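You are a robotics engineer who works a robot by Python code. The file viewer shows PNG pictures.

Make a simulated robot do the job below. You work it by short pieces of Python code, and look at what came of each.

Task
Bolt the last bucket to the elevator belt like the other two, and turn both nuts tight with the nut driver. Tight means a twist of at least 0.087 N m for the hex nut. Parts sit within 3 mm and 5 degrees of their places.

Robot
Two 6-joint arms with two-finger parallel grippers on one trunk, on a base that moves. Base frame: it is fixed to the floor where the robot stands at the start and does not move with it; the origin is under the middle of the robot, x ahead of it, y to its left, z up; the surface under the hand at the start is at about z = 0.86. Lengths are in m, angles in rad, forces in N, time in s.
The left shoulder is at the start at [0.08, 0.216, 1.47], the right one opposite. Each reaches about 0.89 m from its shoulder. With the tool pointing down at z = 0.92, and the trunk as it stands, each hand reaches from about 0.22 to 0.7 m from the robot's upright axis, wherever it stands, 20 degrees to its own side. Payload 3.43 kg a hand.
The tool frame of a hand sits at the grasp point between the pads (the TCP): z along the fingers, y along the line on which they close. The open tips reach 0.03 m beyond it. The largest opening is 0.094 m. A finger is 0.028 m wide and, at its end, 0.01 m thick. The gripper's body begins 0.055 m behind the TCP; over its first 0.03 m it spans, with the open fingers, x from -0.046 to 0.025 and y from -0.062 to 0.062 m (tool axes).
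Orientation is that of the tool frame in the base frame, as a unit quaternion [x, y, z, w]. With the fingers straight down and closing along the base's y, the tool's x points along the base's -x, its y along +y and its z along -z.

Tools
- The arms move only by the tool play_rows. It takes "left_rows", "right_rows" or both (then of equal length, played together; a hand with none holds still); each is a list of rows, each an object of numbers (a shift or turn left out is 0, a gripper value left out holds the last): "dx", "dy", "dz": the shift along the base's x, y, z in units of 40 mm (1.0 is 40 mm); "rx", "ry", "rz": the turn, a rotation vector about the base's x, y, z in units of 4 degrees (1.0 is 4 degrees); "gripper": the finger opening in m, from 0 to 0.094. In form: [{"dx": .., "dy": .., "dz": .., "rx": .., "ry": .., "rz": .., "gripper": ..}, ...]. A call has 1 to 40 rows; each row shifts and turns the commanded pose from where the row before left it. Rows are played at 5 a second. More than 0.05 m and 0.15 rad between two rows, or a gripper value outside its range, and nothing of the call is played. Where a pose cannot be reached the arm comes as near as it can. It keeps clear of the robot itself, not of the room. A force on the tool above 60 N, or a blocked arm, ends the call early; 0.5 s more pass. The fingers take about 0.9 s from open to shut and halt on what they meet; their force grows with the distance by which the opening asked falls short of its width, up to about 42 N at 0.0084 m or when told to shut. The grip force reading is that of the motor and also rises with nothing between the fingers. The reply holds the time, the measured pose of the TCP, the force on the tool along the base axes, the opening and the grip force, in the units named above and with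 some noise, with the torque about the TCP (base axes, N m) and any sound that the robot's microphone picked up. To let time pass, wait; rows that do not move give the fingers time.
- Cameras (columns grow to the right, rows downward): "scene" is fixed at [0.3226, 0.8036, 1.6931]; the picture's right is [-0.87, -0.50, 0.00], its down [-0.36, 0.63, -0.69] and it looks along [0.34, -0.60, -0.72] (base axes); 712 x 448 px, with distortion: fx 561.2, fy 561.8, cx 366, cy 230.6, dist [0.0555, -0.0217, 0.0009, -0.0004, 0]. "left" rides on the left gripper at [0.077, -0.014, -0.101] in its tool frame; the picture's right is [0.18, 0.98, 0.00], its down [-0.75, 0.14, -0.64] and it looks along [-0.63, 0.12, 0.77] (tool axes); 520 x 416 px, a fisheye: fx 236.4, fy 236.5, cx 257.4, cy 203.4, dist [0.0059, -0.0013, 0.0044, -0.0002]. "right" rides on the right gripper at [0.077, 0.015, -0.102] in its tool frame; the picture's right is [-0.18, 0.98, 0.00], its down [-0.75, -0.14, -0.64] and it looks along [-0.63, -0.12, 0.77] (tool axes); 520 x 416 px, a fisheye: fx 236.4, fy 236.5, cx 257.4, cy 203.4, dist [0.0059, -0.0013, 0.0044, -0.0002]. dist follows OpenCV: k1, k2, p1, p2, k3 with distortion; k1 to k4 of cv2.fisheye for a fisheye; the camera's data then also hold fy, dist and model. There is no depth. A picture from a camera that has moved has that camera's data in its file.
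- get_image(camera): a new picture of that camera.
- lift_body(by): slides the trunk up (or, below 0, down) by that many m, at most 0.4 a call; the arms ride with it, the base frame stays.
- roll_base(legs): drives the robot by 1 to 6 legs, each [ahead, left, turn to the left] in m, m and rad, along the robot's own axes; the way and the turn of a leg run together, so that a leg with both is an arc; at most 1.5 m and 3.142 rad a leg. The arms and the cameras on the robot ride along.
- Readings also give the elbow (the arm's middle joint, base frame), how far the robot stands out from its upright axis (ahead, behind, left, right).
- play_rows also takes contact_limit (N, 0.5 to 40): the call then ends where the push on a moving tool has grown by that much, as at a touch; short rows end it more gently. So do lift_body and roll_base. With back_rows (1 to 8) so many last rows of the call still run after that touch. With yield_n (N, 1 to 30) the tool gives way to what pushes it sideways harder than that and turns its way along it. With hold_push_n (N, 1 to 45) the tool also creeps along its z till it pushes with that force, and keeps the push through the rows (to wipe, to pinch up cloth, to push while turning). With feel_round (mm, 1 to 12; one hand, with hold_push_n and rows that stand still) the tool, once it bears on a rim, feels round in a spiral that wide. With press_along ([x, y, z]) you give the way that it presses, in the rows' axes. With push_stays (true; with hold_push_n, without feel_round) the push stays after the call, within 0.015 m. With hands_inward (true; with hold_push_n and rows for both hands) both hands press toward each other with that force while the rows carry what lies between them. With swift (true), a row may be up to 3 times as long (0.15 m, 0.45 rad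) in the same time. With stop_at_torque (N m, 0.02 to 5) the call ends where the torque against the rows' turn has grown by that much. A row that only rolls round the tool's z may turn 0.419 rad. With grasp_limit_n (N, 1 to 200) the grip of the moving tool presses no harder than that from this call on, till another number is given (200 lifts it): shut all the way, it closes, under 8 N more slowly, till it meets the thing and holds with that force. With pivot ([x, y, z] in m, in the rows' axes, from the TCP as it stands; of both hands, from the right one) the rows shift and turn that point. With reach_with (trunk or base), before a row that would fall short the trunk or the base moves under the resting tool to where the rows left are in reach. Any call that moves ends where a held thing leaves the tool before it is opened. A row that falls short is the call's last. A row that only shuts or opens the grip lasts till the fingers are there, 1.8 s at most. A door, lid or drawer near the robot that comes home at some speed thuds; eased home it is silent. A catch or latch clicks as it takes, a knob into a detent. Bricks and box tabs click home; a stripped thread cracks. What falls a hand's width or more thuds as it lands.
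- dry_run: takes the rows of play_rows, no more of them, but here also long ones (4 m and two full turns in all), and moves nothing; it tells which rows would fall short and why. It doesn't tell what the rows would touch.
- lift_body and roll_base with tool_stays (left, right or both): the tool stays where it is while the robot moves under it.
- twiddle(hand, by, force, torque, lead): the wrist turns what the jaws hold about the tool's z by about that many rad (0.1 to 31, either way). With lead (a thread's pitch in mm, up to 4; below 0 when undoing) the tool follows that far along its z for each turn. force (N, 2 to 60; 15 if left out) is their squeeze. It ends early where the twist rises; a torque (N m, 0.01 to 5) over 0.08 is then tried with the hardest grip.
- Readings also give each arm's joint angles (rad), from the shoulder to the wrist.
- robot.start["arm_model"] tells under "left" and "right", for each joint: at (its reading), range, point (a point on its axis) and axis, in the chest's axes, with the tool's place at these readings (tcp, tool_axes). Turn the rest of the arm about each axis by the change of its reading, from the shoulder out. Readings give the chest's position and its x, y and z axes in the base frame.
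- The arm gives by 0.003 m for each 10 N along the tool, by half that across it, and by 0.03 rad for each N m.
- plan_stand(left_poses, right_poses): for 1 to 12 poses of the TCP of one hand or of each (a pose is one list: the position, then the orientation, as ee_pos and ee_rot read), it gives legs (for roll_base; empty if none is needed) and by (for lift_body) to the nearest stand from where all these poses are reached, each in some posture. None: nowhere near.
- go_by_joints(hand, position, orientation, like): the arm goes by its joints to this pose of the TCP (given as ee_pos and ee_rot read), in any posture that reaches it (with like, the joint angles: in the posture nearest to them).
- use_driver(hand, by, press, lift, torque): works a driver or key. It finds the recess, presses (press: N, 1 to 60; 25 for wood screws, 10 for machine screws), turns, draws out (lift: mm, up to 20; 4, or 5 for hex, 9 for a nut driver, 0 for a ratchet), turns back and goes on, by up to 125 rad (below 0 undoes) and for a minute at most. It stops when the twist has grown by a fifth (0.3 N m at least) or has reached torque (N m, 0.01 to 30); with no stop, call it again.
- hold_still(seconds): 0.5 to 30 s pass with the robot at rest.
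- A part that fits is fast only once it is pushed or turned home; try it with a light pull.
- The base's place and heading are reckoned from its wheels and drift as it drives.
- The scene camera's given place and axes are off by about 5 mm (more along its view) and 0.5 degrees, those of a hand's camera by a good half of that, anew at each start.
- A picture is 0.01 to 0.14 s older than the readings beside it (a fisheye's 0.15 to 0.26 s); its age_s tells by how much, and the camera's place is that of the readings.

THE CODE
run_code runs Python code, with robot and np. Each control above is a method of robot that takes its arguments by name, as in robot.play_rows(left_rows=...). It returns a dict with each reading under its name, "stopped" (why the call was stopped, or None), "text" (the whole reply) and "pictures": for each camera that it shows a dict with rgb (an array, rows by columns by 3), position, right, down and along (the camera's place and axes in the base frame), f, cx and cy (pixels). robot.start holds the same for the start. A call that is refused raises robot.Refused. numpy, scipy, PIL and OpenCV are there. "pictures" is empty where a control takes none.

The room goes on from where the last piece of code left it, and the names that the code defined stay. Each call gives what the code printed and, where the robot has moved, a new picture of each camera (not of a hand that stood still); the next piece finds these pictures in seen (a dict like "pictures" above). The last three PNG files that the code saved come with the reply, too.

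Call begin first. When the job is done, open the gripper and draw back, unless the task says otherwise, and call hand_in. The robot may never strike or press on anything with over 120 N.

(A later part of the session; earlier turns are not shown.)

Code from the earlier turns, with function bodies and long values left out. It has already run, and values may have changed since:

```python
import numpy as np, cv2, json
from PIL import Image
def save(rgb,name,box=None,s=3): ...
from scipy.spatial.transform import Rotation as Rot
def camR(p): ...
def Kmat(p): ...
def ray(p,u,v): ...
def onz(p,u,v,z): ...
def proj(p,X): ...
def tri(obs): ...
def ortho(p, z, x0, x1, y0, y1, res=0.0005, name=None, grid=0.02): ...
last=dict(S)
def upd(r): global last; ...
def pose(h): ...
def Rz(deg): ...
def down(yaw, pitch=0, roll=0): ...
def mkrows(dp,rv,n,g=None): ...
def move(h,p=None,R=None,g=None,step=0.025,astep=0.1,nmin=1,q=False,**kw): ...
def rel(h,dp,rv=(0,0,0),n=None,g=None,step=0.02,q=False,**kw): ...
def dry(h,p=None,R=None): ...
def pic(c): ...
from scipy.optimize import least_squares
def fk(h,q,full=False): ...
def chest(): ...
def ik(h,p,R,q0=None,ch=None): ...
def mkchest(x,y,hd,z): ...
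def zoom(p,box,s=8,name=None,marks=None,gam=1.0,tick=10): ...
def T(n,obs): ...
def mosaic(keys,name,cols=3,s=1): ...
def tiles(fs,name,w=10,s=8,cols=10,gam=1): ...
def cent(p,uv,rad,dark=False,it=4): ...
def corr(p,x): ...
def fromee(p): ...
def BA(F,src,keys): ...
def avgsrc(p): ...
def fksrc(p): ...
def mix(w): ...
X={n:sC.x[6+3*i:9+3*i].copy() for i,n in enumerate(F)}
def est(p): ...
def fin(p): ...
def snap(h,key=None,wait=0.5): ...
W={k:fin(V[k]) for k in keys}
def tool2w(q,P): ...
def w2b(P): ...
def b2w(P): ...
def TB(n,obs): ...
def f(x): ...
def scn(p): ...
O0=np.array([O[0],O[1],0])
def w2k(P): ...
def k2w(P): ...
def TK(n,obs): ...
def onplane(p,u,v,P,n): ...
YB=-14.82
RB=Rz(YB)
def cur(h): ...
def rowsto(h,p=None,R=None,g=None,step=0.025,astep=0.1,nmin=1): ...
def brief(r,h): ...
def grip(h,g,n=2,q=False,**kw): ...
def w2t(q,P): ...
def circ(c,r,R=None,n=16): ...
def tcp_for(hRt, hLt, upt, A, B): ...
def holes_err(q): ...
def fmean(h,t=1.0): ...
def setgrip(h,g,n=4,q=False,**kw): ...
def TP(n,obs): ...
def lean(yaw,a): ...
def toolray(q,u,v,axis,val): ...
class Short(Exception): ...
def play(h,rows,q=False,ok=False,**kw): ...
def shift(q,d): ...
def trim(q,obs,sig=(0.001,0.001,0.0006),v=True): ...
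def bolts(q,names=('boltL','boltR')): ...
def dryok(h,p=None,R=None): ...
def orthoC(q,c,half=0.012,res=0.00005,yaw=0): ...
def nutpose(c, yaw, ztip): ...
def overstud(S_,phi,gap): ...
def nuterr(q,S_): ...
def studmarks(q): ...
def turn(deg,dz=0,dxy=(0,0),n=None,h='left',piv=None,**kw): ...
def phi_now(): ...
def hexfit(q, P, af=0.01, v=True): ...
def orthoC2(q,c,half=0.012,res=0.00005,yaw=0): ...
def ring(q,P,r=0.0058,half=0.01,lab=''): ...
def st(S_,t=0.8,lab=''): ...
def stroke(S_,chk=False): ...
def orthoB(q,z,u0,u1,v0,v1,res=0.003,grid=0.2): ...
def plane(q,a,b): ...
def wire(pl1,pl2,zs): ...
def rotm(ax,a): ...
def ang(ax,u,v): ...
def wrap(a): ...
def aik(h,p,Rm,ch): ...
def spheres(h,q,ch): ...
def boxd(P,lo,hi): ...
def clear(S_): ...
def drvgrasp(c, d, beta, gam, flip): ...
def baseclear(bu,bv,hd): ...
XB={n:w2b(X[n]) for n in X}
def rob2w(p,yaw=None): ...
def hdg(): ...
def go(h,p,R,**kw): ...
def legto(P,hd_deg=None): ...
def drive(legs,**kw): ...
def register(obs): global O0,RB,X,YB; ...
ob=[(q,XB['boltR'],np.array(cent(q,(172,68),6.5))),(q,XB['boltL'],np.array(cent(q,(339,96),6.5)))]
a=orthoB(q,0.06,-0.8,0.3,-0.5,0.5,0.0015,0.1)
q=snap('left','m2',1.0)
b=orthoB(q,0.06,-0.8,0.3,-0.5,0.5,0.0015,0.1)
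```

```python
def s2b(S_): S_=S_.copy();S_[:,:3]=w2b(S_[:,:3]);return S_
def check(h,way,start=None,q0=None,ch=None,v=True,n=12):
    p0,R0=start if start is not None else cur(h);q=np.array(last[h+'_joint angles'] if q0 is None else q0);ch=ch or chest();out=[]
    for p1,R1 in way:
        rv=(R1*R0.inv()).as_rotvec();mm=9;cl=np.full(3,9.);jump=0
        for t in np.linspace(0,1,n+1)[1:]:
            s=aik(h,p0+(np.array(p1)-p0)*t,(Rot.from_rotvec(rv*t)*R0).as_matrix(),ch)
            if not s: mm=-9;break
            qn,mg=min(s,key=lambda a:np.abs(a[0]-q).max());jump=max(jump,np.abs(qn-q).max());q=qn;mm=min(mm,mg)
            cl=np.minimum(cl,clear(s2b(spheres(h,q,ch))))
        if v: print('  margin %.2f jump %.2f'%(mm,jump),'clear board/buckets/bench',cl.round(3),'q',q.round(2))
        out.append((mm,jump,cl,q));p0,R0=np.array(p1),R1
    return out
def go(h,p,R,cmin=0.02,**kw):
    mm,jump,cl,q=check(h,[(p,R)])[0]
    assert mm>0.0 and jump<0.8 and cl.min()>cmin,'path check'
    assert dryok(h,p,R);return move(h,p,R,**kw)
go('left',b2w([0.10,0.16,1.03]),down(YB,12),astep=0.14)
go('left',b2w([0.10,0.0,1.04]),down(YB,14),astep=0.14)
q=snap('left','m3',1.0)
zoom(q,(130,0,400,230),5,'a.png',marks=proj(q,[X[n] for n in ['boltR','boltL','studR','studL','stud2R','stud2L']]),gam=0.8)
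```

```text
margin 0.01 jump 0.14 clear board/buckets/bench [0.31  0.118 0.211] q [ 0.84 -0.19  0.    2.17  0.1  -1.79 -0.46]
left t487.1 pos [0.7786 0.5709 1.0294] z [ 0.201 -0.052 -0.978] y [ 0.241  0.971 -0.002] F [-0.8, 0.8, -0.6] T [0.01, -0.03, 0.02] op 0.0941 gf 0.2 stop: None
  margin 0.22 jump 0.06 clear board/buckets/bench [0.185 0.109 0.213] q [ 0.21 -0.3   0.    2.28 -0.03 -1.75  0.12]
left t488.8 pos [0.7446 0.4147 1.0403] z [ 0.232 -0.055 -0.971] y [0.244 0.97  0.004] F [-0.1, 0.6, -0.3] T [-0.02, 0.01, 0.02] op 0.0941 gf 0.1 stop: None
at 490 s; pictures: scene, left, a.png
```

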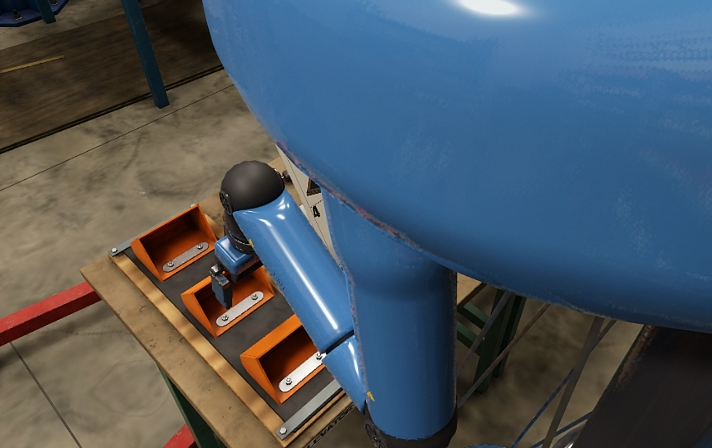

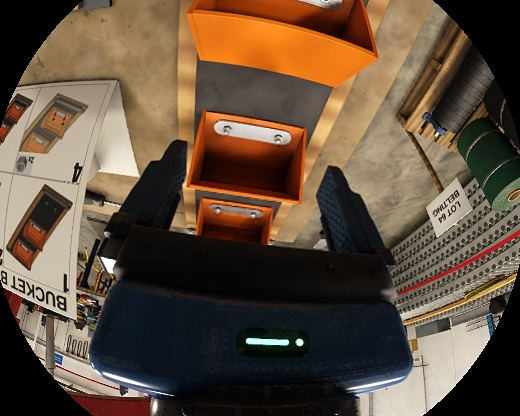

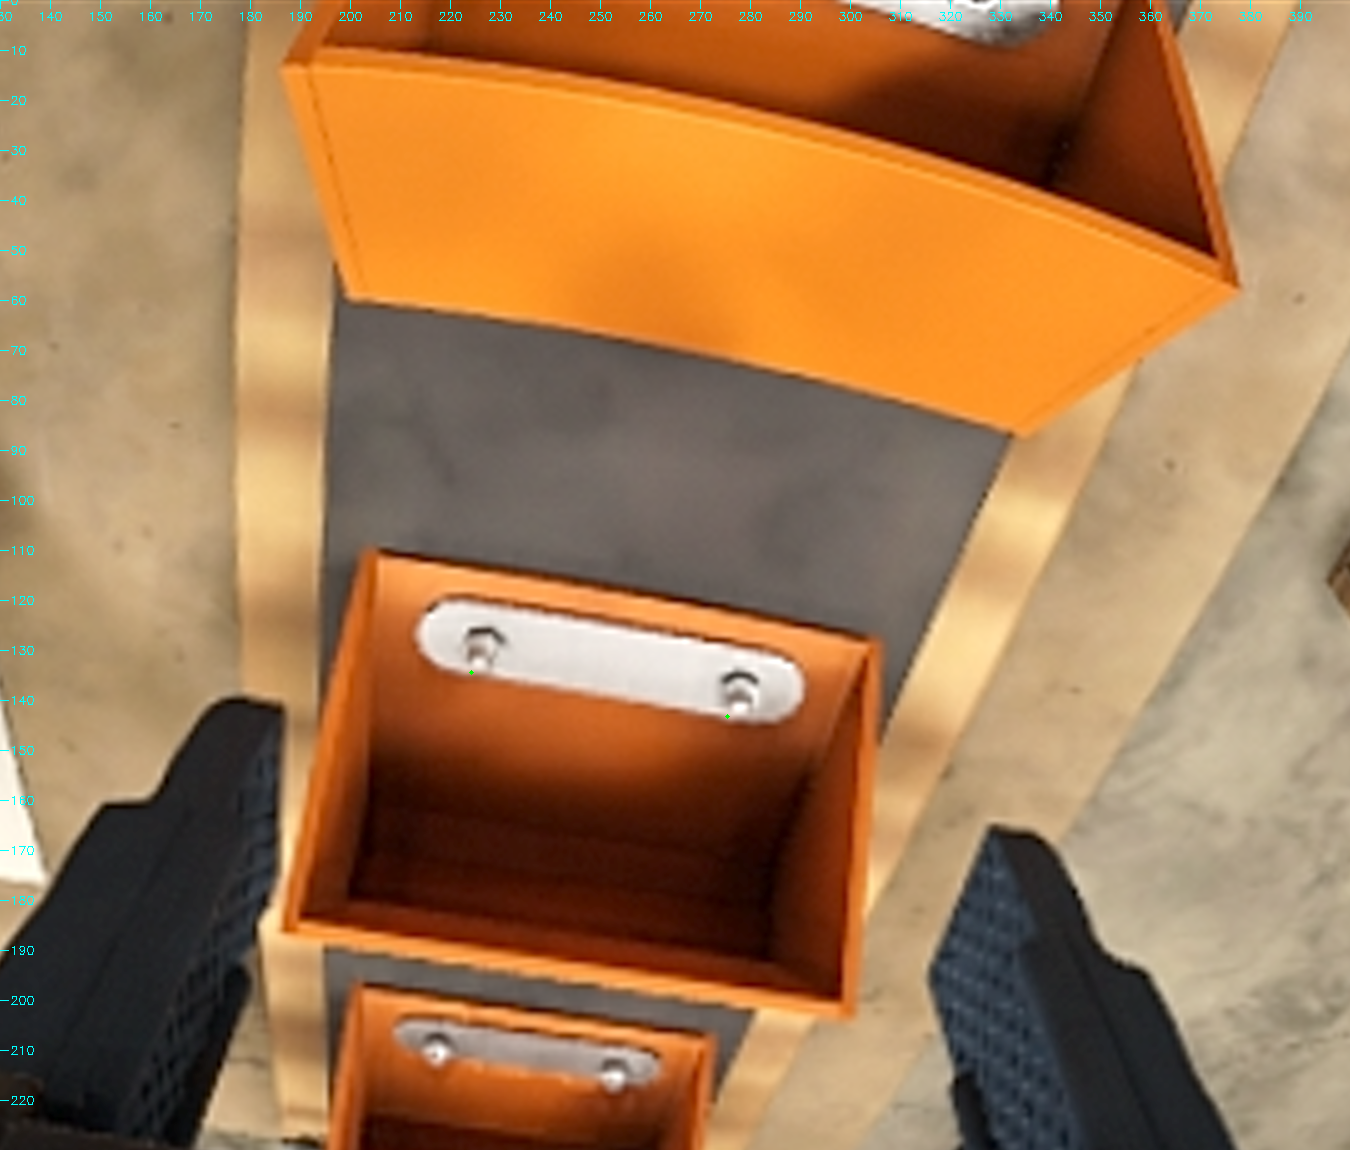

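```python
XB['stud3R']=XB['studR']+[0.35,0,0];XB['stud3L']=XB['studL']+[0.35,0,0]
register([(q,XB['stud2R'],np.array([225.9,132.6])),(q,XB['stud2L'],np.array([277.7,141.4])),(q,XB['stud3R'],np.array([217.2,212.3])),(q,XB['stud3L'],np.array([252.8,217.2]))])
cp,cR=chest();ch2=(cp-[0,0,cp[2]-1.34],cR)
pA,RA=b2w([0.33,0.02,1.07]),down(YB-20,25)
check('left',[(pA,RA)]);check('left',[(pA,RA)],start=(pA,RA),ch=ch2,n=1)
go('left',pA,RA)
r=upd(robot.lift_body(by=float(1.34-cp[2]),tool_stays='left'));brief(r,'left');brief(r,'right');print(last['chest position'],w2b(last['left_elbow']),w2b(last['right_elbow']))
check('left',[(b2w([0.40,-0.06,1.05]),down(YB-70,22))])
```

```text
shift mm [-2.6159  3.0874] deg -0.14476247160364678 res [ 0.  -0.1 -0.1  0.1  0.1 -0.2 -0.   0.1]
base [-0.3266 -0.151 ] hd -19.7
  margin 0.26 jump 0.06 clear board/buckets/bench [0.139 0.118 0.22 ] q [ 0.39  0.25  0.    1.75  0.17 -1.59 -0.36]
  margin -0.03 jump 0.76 clear board/buckets/bench [0.145 0.003 0.109] q [ 0.39  0.47  0.    1.98  0.19 -2.04 -0.28]
  margin 0.26 jump 0.06 clear board/buckets/bench [0.139 0.118 0.22 ] q [ 0.39  0.25  0.    1.75  0.17 -1.59 -0.36]
left t492.4 pos [0.9691 0.3805 1.0707] z [ 0.351 -0.244 -0.904] y [ 0.565  0.825 -0.003] F [-0.8, 0.0, 0.1] T [-0.01, -0.02, 0.01] op 0.0941 gf 0.1 stop: None
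left t495.2 pos [0.9691 0.38   1.0706] z [ 0.351 -0.242 -0.904] y [ 0.563  0.827 -0.002] F [0.5, -0.8, 0.1] T [0.0, 0.01, 0.0] op 0.0941 gf 0.1 stop: None
   >> left hand out of reach, approached as far as the arm can: row 1
right t495.2 pos [ 0.2877 -0.2712  1.0917] z [ 0.114 -0.841 -0.529] y [ 0.991  0.137 -0.003] F [0.5, -0.1, 0.0] T [0.0, -0.01, 0.01] op 0.0938 gf 0.0 stop: None
   >> left hand out of reach, approached as far as the arm can: row 1
[0.2903, 0.3785, 1.3618] [0.0071 0.0313 1.0485] [-0.3187 -0.3878  0.9953]
  margin 0.03 jump 0.07 clear board/buckets/bench [0.115 0.02  0.126] q [ 0.32  0.7   0.    1.41  0.38 -1.94 -1.02]
at 495 s; pictures: scene, right, left
```

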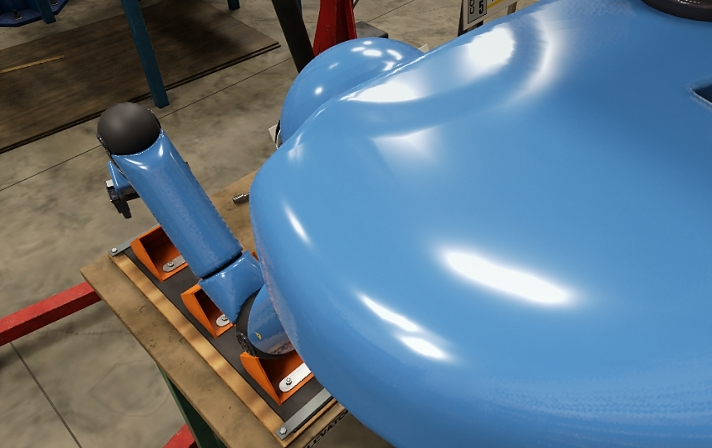

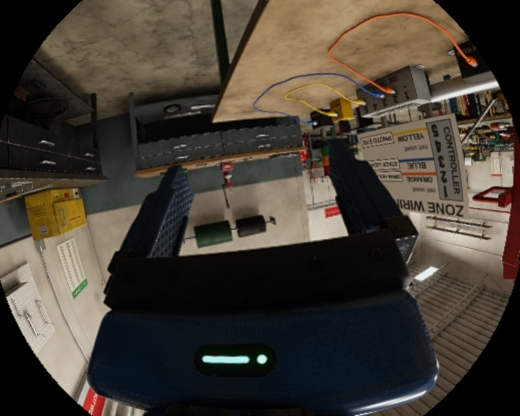

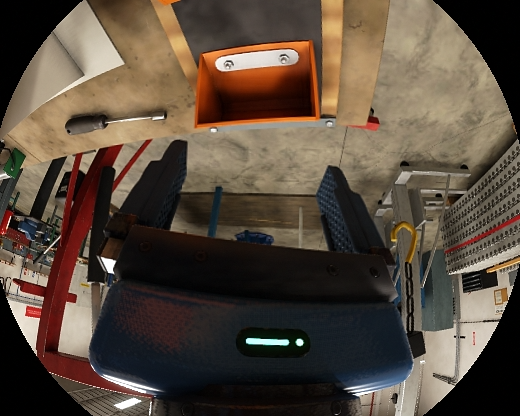

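```python
q=snap('left','n0',0.7)
go('left',b2w([0.41,-0.06,1.04]),down(YB-70,22),cmin=0.015)
q=snap('left','n1',1.0)
go('left',b2w([0.42,-0.17,0.99]),down(YB-85,22))
q=snap('left','n2',1.0)
zoom(W['n0'],(50,95,180,150),10,'a.png',gam=0.7)
save(W['n1']['rgb'][:260],'b.png',None,3)
save(W['n2']['rgb'][:260],'c.png',None,3)
```

```text
margin 0.04 jump 0.07 clear board/buckets/bench [0.12  0.02  0.126] q [ 0.32  0.71  0.    1.35  0.38 -1.89 -1.04]
left t498.2 pos [1.0261 0.2848 1.0412] z [ 0.041 -0.373 -0.927] y [0.995 0.101 0.004] F [0.1, -0.4, 0.0] T [0.0, -0.03, 0.0] op 0.0941 gf 0.1 stop: None
  margin 0.13 jump 0.04 clear board/buckets/bench [0.068 0.069 0.17 ] q [ 0.14  0.81  0.    1.01  0.37 -1.7  -1.21]
left t500.7 pos [1.0085 0.1727 0.9913] z [-0.062 -0.369 -0.927] y [ 0.986 -0.164 -0.001] F [0.0, -0.1, -0.2] T [0.05, 0.01, -0.02] op 0.0941 gf 0.1 stop: None
at 502 s; pictures: scene, left, a.png, b.png, c.png
```

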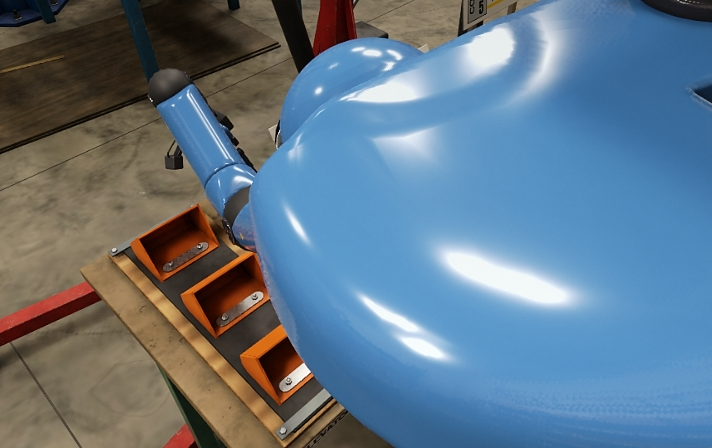

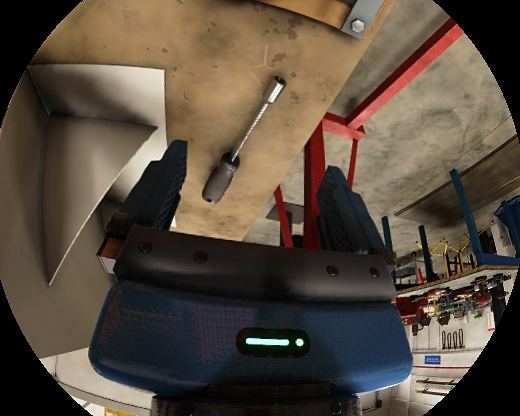

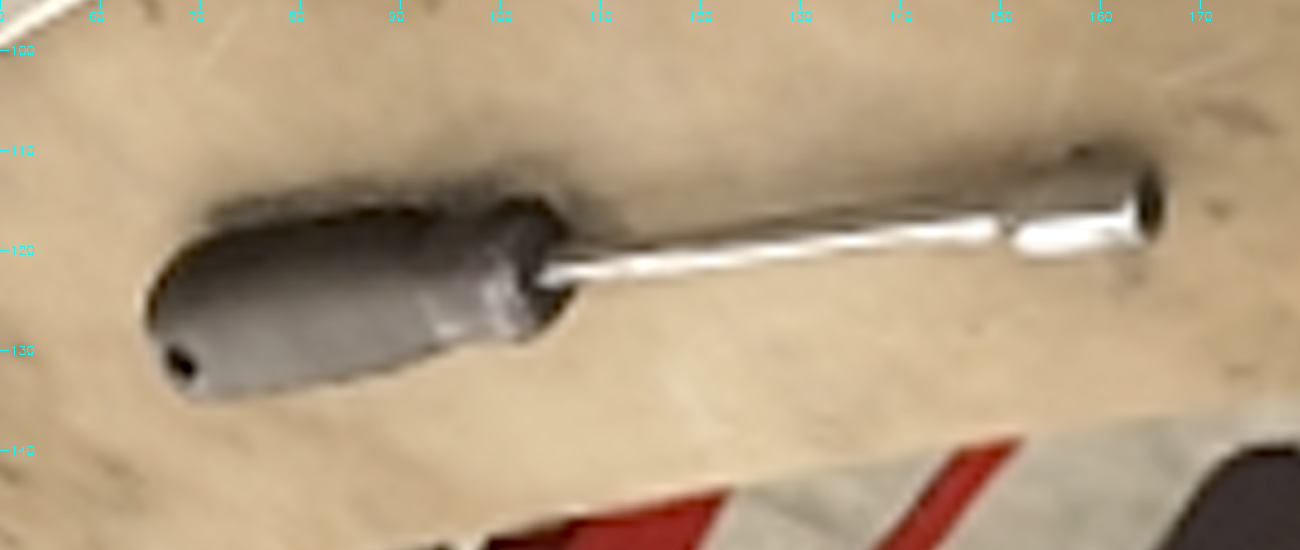

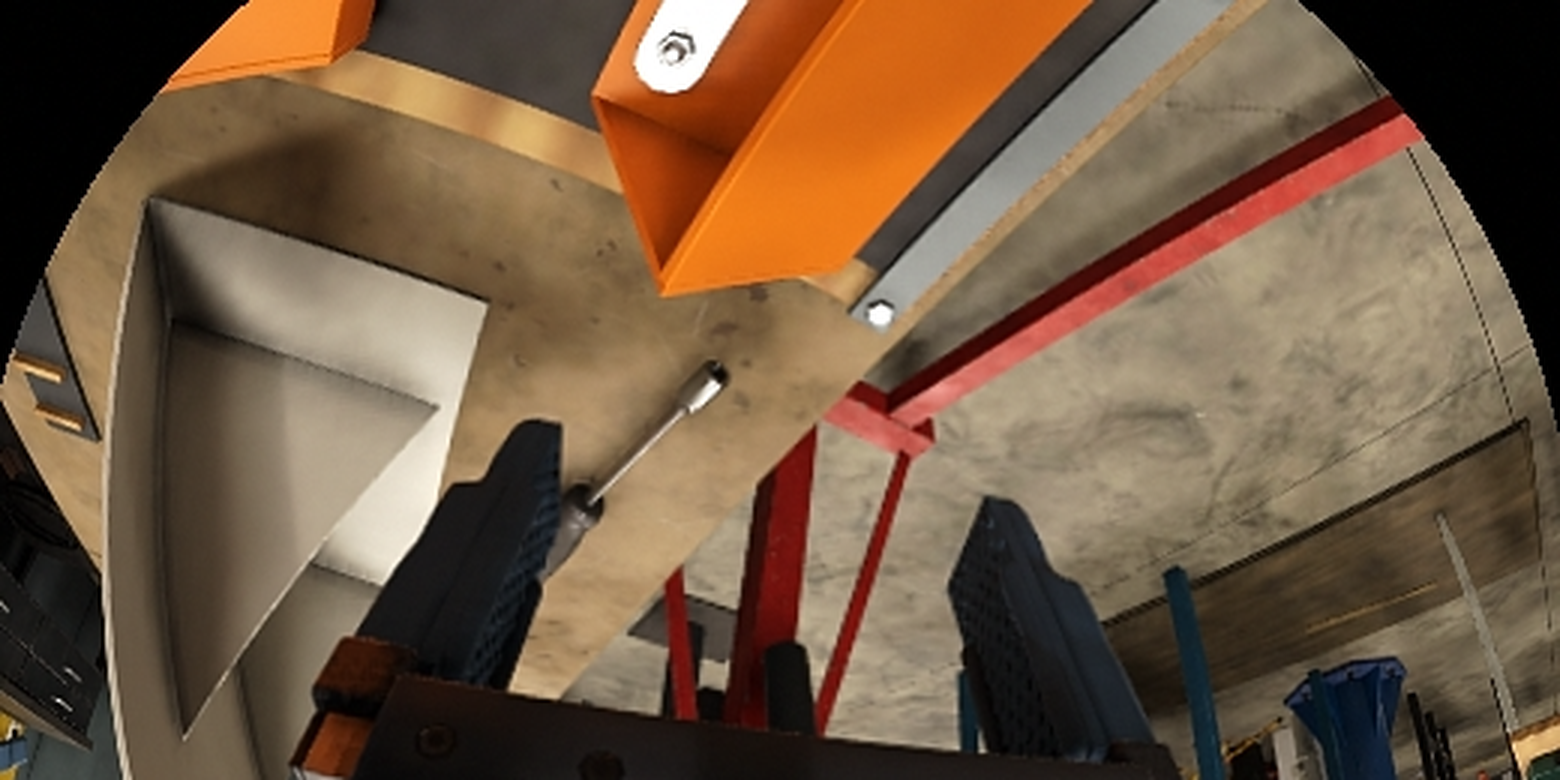

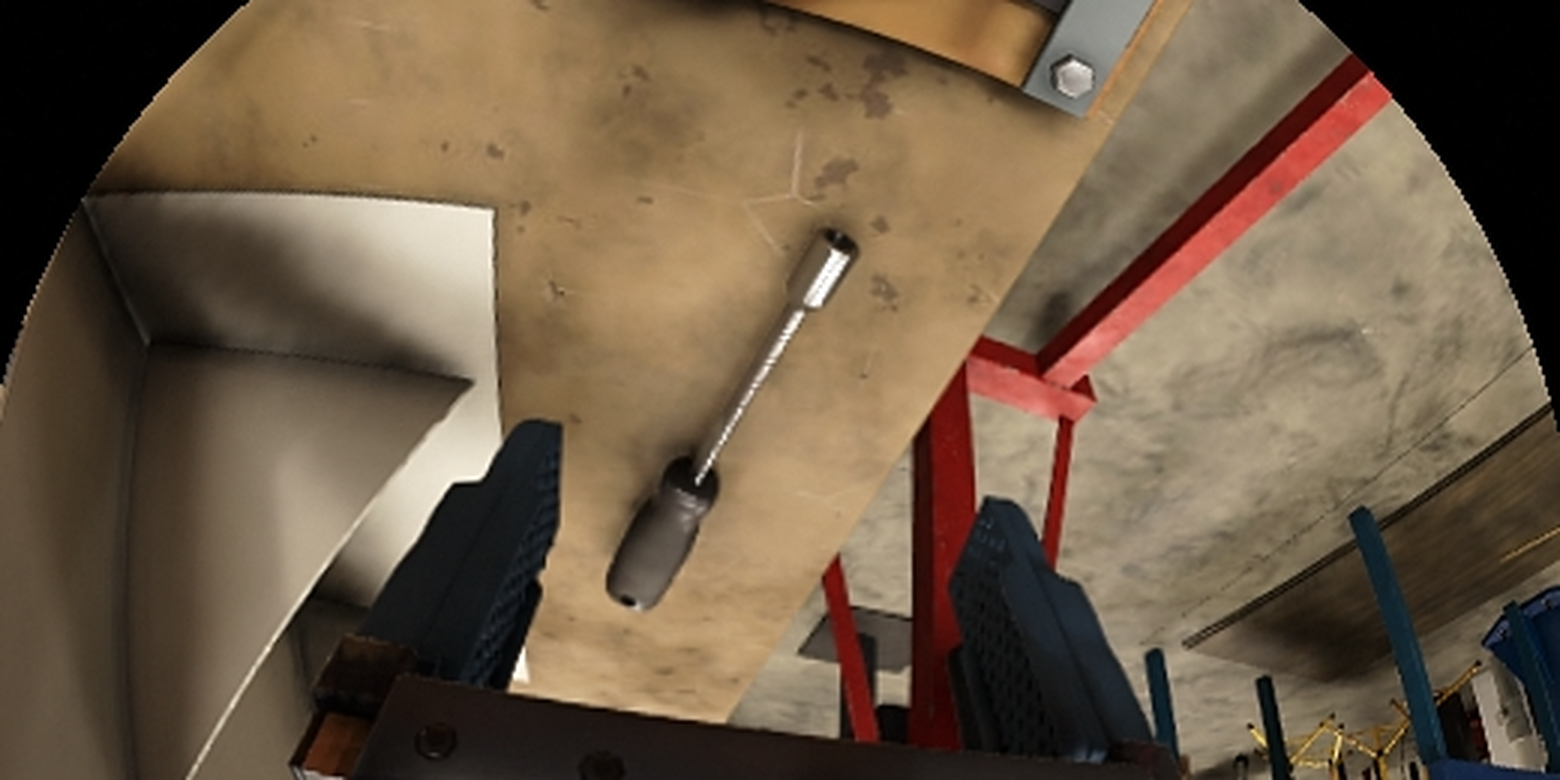

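```python
n0,n1,n2=W['n0'],W['n1'],W['n2']
D0=TB('socket mouth',[(n0,164.8,115.3),(n1,239.2,124.2),(n2,279.6,80.2)])
D1=TB('shaft at handle',[(n0,104.8,121.5),(n1,196.8,167.3),(n2,232.5,160.5)])
TB('hang hole',[(n0,68,131.3),(n2,209,200.3)])
TB('far bolt R',[(n0,214,130),(n1,293.3,104.7),(n2,357.7,26)])
TB('rib foot',[(n1,146,135.5),(n2,157.5,127)])
TB('rib top',[(n1,61.5,247),(n2,50,287)])
TB('base corner',[(n0,123,64),(n1,163,100),(n2,164.5,70)])
a=orthoB(n2,0.874,0.33,0.46,-0.43,-0.14,0.00025,0.02);b=orthoB(n0,0.874,0.33,0.46,-0.43,-0.14,0.00025,0.02)
Image.fromarray(np.vstack([a,b])).save('a.png')
zoom(n2,(190,65,300,215),8,'b.png',gam=0.6)
```

```text
socket mouth belt [ 0.4329 -0.168   0.8664] [array([-0.2,  0.2]), array([-0.1, -0.4]), array([0.3, 0. ])]
shaft at handle belt [ 0.4138 -0.2957  0.8696] [array([-0.7,  0.8]), array([-0.1, -0.4]), array([ 0.4, -0.9])]
hang hole belt [ 0.3935 -0.3793  0.8895] [array([-0.2,  0.4]), array([ 0. , -0.5])]
far bolt R belt [ 0.4659 -0.089   0.8821] [array([-0.7,  0.3]), array([ 0.4, -0.7]), array([ 0.2, -0.1])]
rib foot belt [ 0.3128 -0.2697  0.862 ] [array([ 0., -0.]), array([-0.,  0.])]
rib top belt [ 0.2547 -0.2688  1.0675] [array([0. , 0.2]), array([-0.1, -0.2])]
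base corner belt [ 0.323  -0.1874  0.8595] [array([ 0.5, -0.4]), array([-0.3,  0.6]), array([ 0.2, -0.1])]
at 502 s; pictures: a.png, b.png
```

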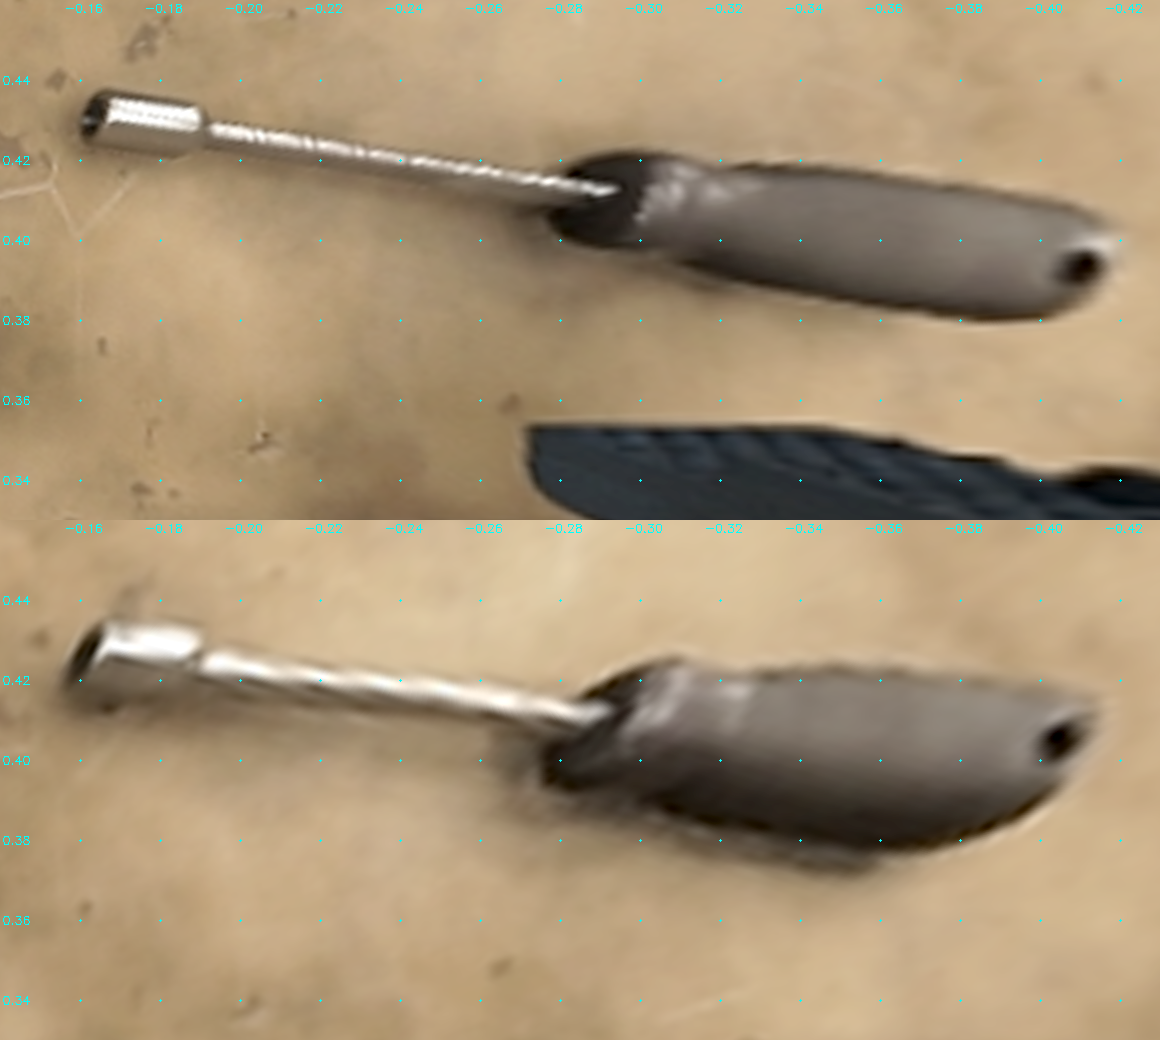

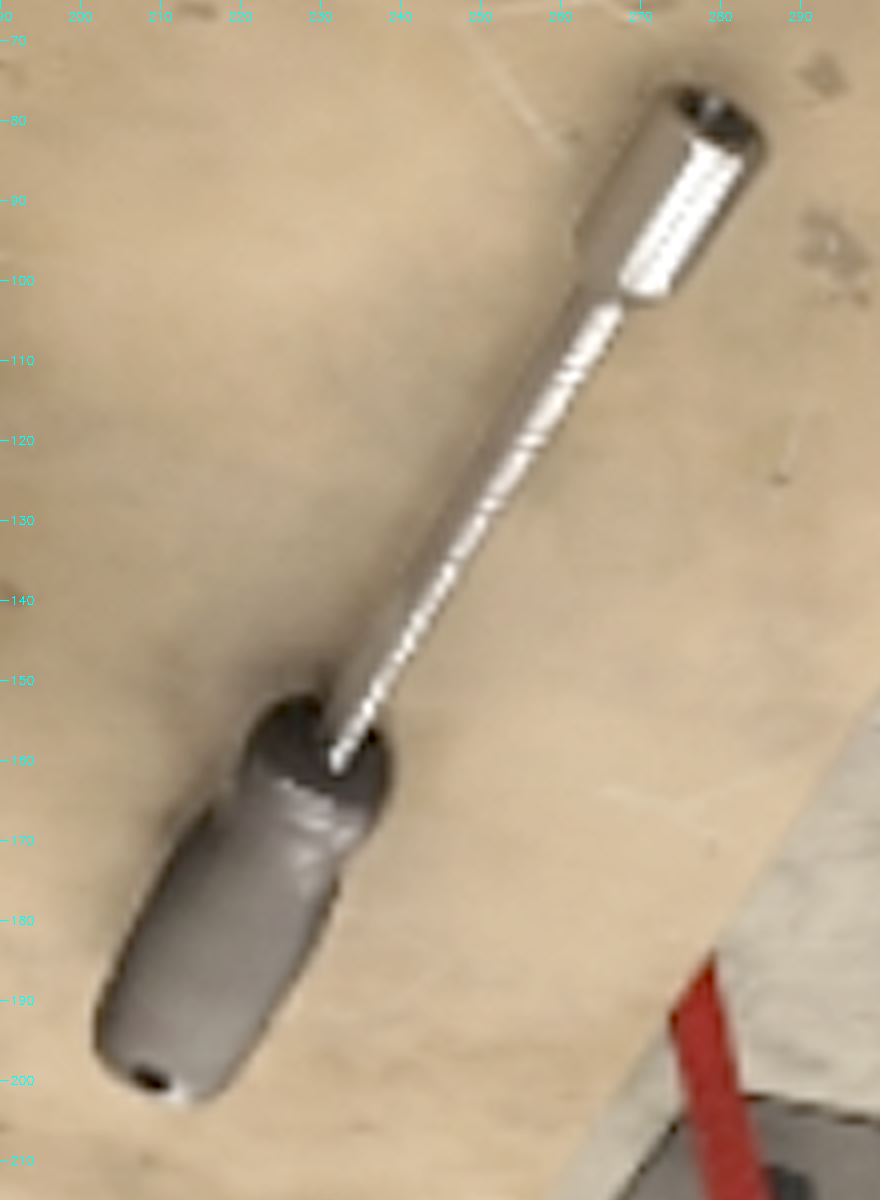

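```python
Dm=onz(n2,279.3,80.3,0.867);Dh=onz(n2,229.8,158.8,0.8722);print(w2b(Dm),w2b(Dh),np.linalg.norm(Dm-Dh))
print(w2b(onz(n0,104,121.3,0.8722)),w2b(onz(n1,194.6,167.5,0.8722)))
dW=(Dh-Dm)/np.linalg.norm(Dh-Dm);print(RB.inv().apply(dW))
DRV_HOME=(w2b(Dm),w2b(Dh))
def shaftgrasp(beta,gam,s=0.030):
    c,Rm=drvgrasp(Dh-s*dW,dW,beta,gam,0);R=Rot.from_matrix(Rm)
    # tip centre so that the lowest fingertip corner is 2.5 mm over the bench
    corners=np.array([[x,y,0.03] for x in(-0.014,0.014) for y in(-0.008,0.008)])
    ts=np.linspace(0.015,0.035,201)
    for t in ts:
        p=c-t*Rm[:,2]
        if (p+R.apply(corners))[:,2].min()>=0.8627: break
    return p,R,t
for beta in [15,20,25]:
    for gam in [0,8]:
        p,R,t=shaftgrasp(beta,gam);print(beta,gam,round(t,4),w2b(p))
        check('left',[(p+[0,0,0.05],R),(p,R)])
```

```text
[ 0.4323 -0.168   0.867 ] [ 0.4095 -0.2921  0.8722] 0.12632743653136
[ 0.4096 -0.2907  0.8722] [ 0.4105 -0.2958  0.8722]
[-0.1806 -0.9827  0.0412]
15 0 0.0258 [ 0.4163 -0.2551  0.8956]
  margin 0.32 jump 0.12 clear board/buckets/bench [0.003 0.058 0.127] q [-0.01  1.07  0.    0.37  0.3  -1.4  -1.45]
  margin -9.00 jump 0.06 clear board/buckets/bench [0.004 0.069 0.123] q [-0.01  1.09  0.    0.31  0.31 -1.36 -1.46]
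15 8 0.0269 [ 0.4128 -0.2541  0.8964]
  margin 0.33 jump 0.02 clear board/buckets/bench [-0.009  0.057  0.122] q [-0.02  0.84  0.    0.82  0.27 -1.47 -1.41]
  margin 0.55 jump 0.03 clear board/buckets/bench [-0.01   0.046  0.072] q [-0.02  0.88  0.    0.6   0.28 -1.29 -1.46]
20 0 0.0269 [ 0.4167 -0.2526  0.8958]
  margin 0.32 jump 0.11 clear board/buckets/bench [0.011 0.051 0.126] q [ 0.02  1.04  0.    0.41  0.39 -1.4  -1.49]
  margin -9.00 jump 0.09 clear board/buckets/bench [0.011 0.053 0.117] q [ 0.02  1.1   0.    0.26  0.4  -1.32 -1.52]
20 8 0.028 [ 0.4132 -0.2515  0.8966]
  margin 0.33 jump 0.02 clear board/buckets/bench [0.005 0.05  0.121] q [ 0.01  0.83  0.    0.82  0.37 -1.46 -1.45]
  margin 0.56 jump 0.03 clear board/buckets/bench [0.005 0.036 0.071] q [ 0.01  0.87  0.    0.59  0.38 -1.28 -1.52]
25 0 0.028 [ 0.4172 -0.25    0.8958]
  margin 0.33 jump 0.12 clear board/buckets/bench [0.023 0.041 0.119] q [ 0.05  1.04  0.    0.4   0.48 -1.4  -1.54]
  margin -9.00 jump 0.06 clear board/buckets/bench [0.023 0.042 0.115] q [ 0.05  1.06  0.    0.34  0.49 -1.36 -1.55]
25 8 0.0292 [ 0.4137 -0.2488  0.8966]
  margin 0.33 jump 0.03 clear board/buckets/bench [0.02  0.04  0.119] q [ 0.05  0.82  0.    0.81  0.46 -1.45 -1.5 ]
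  margin 0.53 jump 0.03 clear board/buckets/bench [0.02  0.027 0.069] q [ 0.05  0.87  0.    0.57  0.48 -1.27 -1.59]
at 502 s; pictures: none, as the robot has not moved
```

```python
cp,cR=chest()
for dz in [0,0.03]:
  for s_,beta,gam in [(0.04,25,0),(0.04,25,4),(0.04,28,4),(0.05,25,3)]:
    ch=(cp-[0,0,dz],cR);p,R,t=shaftgrasp(beta,gam,s_);print(dz,s_,beta,gam,round(t,4))
    o=check('left',[(p+RB.apply([0,0.015,0.05]),R),(p,R)],ch=ch)
    if o[-1][0]>0:
        S_=s2b(spheres('left',o[-1][3],ch));cl=np.array([clear(S_[i:i+1]) for i in range(len(S_))]);print('     limiting',cl.argmin(0))
```

```text
0 0.04 25 0 0.0285
  margin 0.32 jump 0.07 clear board/buckets/bench [0.039 0.026 0.119] q [ 0.09  0.98  0.    0.51  0.48 -1.47 -1.54]
  margin -9.00 jump 0.10 clear board/buckets/bench [0.036 0.019 0.103] q [ 0.08  1.07  0.    0.27  0.49 -1.33 -1.61]
0 0.04 25 4 0.0291
  margin 0.33 jump 0.03 clear board/buckets/bench [0.038 0.026 0.119] q [ 0.09  0.87  0.    0.72  0.47 -1.49 -1.52]
  margin -9.00 jump 0.10 clear board/buckets/bench [0.027 0.015 0.074] q [ 0.07  1.02  0.    0.29  0.5  -1.23 -1.64]
0 0.04 28 4 0.0298
  margin 0.33 jump 0.04 clear board/buckets/bench [0.047 0.018 0.113] q [ 0.11  0.88  0.    0.7   0.53 -1.49 -1.55]
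  margin -9.00 jump 0.08 clear board/buckets/bench [0.037 0.009 0.071] q [ 0.09  1.    0.    0.31  0.55 -1.25 -1.67]
0 0.05 25 3 0.0294
  margin 0.32 jump 0.04 clear board/buckets/bench [0.046 0.02  0.119] q [ 0.1   0.89  0.    0.68  0.47 -1.5  -1.54]
  margin -9.00 jump 0.06 clear board/buckets/bench [0.037 0.006 0.082] q [ 0.09  0.99  0.    0.36  0.49 -1.3  -1.63]
0.03 0.04 25 0 0.0285
  margin 0.25 jump 0.06 clear board/buckets/bench [0.038 0.026 0.119] q [ 0.09  0.95  0.    0.67  0.48 -1.58 -1.49]
  margin -9.00 jump 0.10 clear board/buckets/bench [0.029 0.016 0.078] q [ 0.07  1.08  0.    0.27  0.49 -1.33 -1.6 ]
0.03 0.04 25 4 0.0291
  margin 0.25 jump 0.06 clear board/buckets/bench [0.038 0.026 0.119] q [ 0.09  0.87  0.    0.83  0.47 -1.58 -1.48]
  margin 0.44 jump 0.03 clear board/buckets/bench [0.029 0.015 0.069] q [ 0.06  0.92  0.    0.57  0.48 -1.39 -1.55]
     limiting [ 7 15 15]
0.03 0.04 28 4 0.0298
  margin 0.25 jump 0.06 clear board/buckets/bench [0.047 0.018 0.113] q [ 0.11  0.87  0.    0.81  0.53 -1.57 -1.5 ]
  margin 0.45 jump 0.03 clear board/buckets/bench [0.038 0.009 0.063] q [ 0.08  0.92  0.    0.54  0.53 -1.38 -1.59]
     limiting [ 7 15 15]
0.03 0.05 25 3 0.0294
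  margin 0.25 jump 0.06 clear board/buckets/bench [0.046 0.02  0.119] q [ 0.1   0.88  0.    0.8   0.47 -1.59 -1.49]
  margin 0.43 jump 0.03 clear board/buckets/bench [0.037 0.006 0.069] q [ 0.08  0.94  0.    0.52  0.48 -1.39 -1.57]
     limiting [ 7 15 15]
at 502 s; pictures: none, as the robot has not moved
```

```python
ch=(cp-[0,0,0.04],cR)
pG,RG,t=shaftgrasp(28,5,0.035)
pre=pG+RB.apply([0,0.015,0.05])
o=check('left',[(cur('left')[0],cur('left')[1]),(pre,RG),(pG,RG)],ch=ch)
assert min(a[0] for a in o)>0.05 and min(a[2][0] for a in o)>0.025 and o[0][2][1]>0.03
r=upd(robot.lift_body(by=-0.04,tool_stays='left'));brief(r,'left');print(w2b(last['left_elbow']))
go('left',pre,RG,cmin=0.012,g=0.03,step=0.012)
go('left',pG+[0,0,0.018],RG,cmin=0.005,step=0.006,contact_limit=5)
q=snap('left','n3',0.7)
line=[Dm+dW*s for s in np.linspace(0,0.126,8)]
zoom(q,(200,20,330,220),6,'a.png',gam=0.7,marks=proj(q,line))
print([w2t(q,P).round(4) for P in (Dm,Dh)])
```

```text
margin 0.22 jump 0.10 clear board/buckets/bench [0.065 0.07  0.171] q [ 0.14  0.84  0.    1.08  0.38 -1.79 -1.18]
  margin 0.23 jump 0.03 clear board/buckets/bench [0.044 0.021 0.113] q [ 0.1   0.85  0.    0.87  0.52 -1.59 -1.48]
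  margin 0.43 jump 0.02 clear board/buckets/bench [0.036 0.013 0.063] q [ 0.07  0.89  0.    0.64  0.53 -1.42 -1.56]
left t502.9 pos [1.0086 0.1733 0.9918] z [-0.063 -0.369 -0.927] y [ 0.986 -0.164 -0.001] F [0.5, 0.1, 0.6] T [-0.02, -0.01, 0.02] op 0.0941 gf 0.1 stop: None
[ 0.1092 -0.0322  1.1077]
  margin 0.23 jump 0.03 clear board/buckets/bench [0.044 0.021 0.113] q [ 0.1   0.85  0.    0.87  0.52 -1.59 -1.48]
left t504.7 pos [0.9895 0.12   0.9445] z [-0.139 -0.494 -0.858] y [ 0.907 -0.411  0.089] F [-0.1, 1.1, -0.2] T [-0.02, -0.02, 0.01] op 0.055 gf 0.3 stop: None
  margin 0.43 jump 0.02 clear board/buckets/bench [0.034 0.016 0.081] q [ 0.07  0.88  0.    0.72  0.52 -1.47 -1.52]
left t507.1 pos [0.9874 0.1065 0.9149] z [-0.139 -0.495 -0.858] y [ 0.908 -0.409  0.089] F [0.7, -0.4, -0.2] T [-0.02, 0.02, -0.01] op 0.0301 gf 0.0 stop: None
[array([ 0.0899, -0.0018,  0.0033]), array([-0.0215, -0.002 ,  0.0628])]
at 508 s; pictures: scene, right, left, a.png
```

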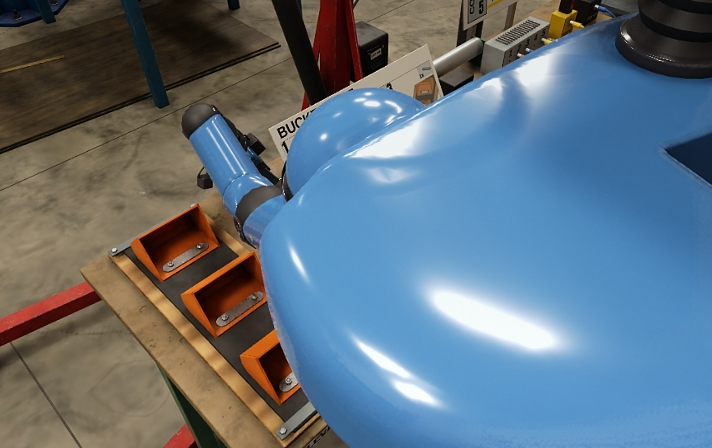

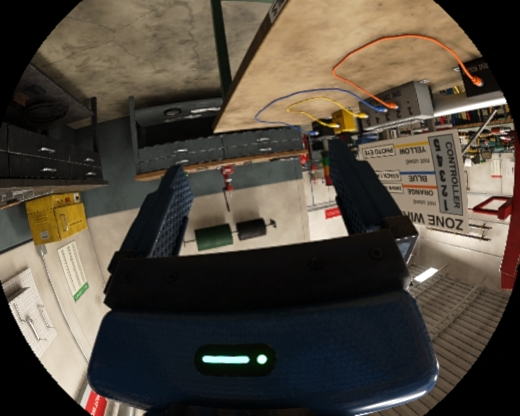

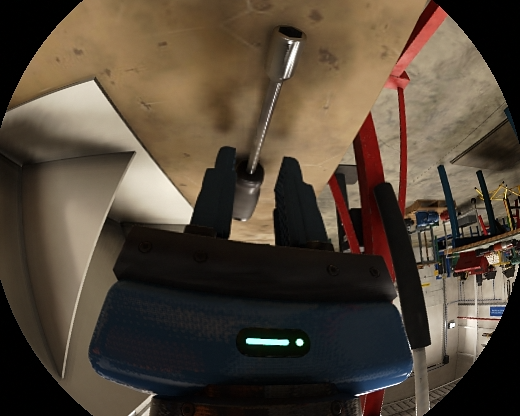

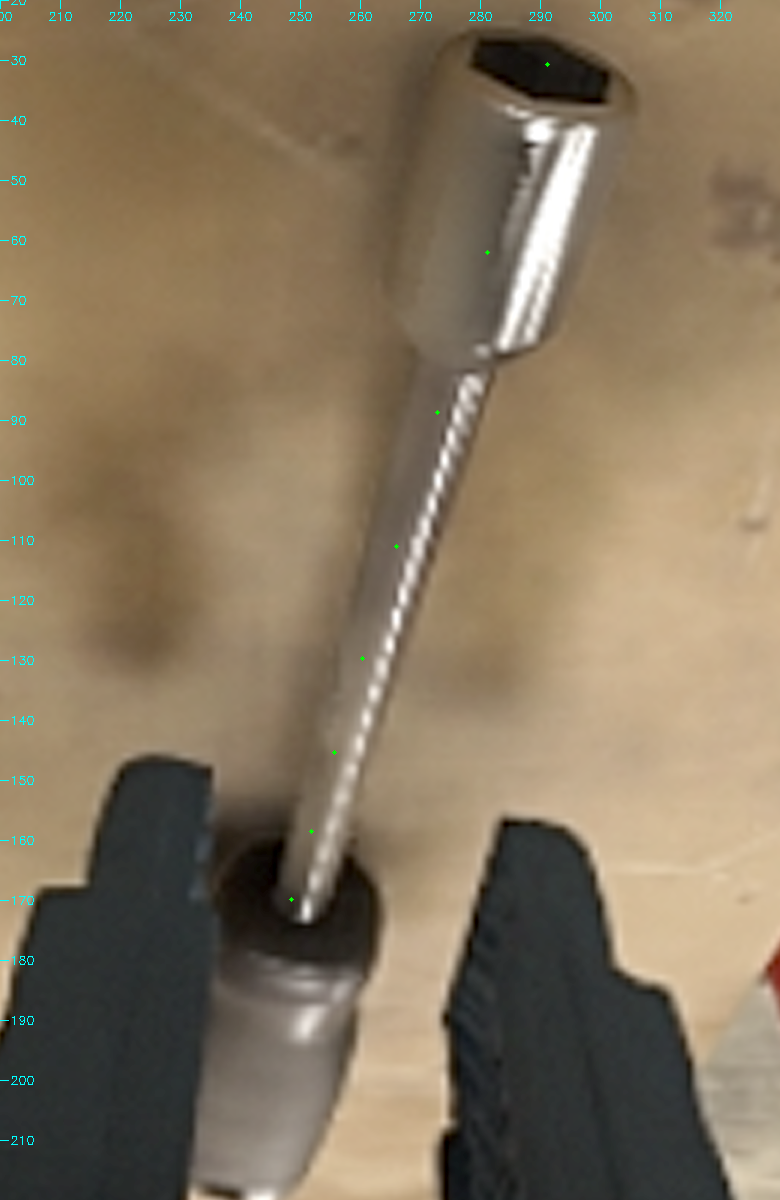

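```python
go('left',pG+[0,0,0.003],RG,cmin=0.005,step=0.005,contact_limit=4)
r=rel('left',[0,0,-0.007],n=8,contact_limit=2.5,ok=True)
f_=fmean('left');print(f_)
rel('left',[0,0,0.0006+max(f_[2],0)*0.0003],n=1,q=True);print(fmean('left'))
q=snap('left','n4');print([w2t(q,P).round(4) for P in (Dm,Dh)],'low corner z',tool2w(q,[[0.014,y,0.03] for y in(-0.015,0.015)])[:,2])
setgrip('left',0.0,6,grasp_limit_n=200)
q=snap('left','n5');print(last['left_mean force'])
Image.fromarray(np.hstack([zoom(W[k],(220,20,330,220),6,gam=0.7,marks=proj(W[k],line)) for k in ['n4','n5']])).save('a.png')
```

```text
margin 0.54 jump 0.01 clear board/buckets/bench [0.034 0.018 0.066] q [ 0.07  0.89  0.    0.65  0.53 -1.42 -1.55]
left t509.1 pos [0.9869 0.1059 0.8993] z [-0.146 -0.487 -0.861] y [ 0.907 -0.413  0.08 ] F [0.0, -0.1, -0.9] T [0.0, 0.0, 0.01] op 0.0301 gf 0.0 stop: None
left t511.2 pos [0.987  0.1049 0.8948] z [-0.146 -0.486 -0.861] y [ 0.907 -0.413  0.079] F [-0.2, 0.4, 1.7] T [-0.02, 0.03, 0.04] op 0.0301 gf 0.0 stop: stopped in row 8 (left hand): the force on the tool changed by as much as was asked; the commanded pose now lies on the row's line, as far along as the tool got
   >> stopped in row 8 (left hand): the force on the tool changed by as much as was asked; the commanded pose now lies on the row's line, as far along as the tool got
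[-0.34  0.18  1.  ]
[ 0.18 -0.13  0.05]
[array([ 0.0806,  0.0009, -0.0135]), array([-0.0311,  0.0007,  0.0454])] low corner z [0.8616 0.864 ]
left t516.7 pos [0.9868 0.1053 0.8961] z [-0.143 -0.487 -0.862] y [ 0.908 -0.411  0.082] F [0.23, -0.3, 0.36] T [-0.01, 0.0, -0.05] op 0.0058 gf 42.2 stop: None
[0.3, -0.41, 0.49]
at 517 s; pictures: scene, left, a.png
```

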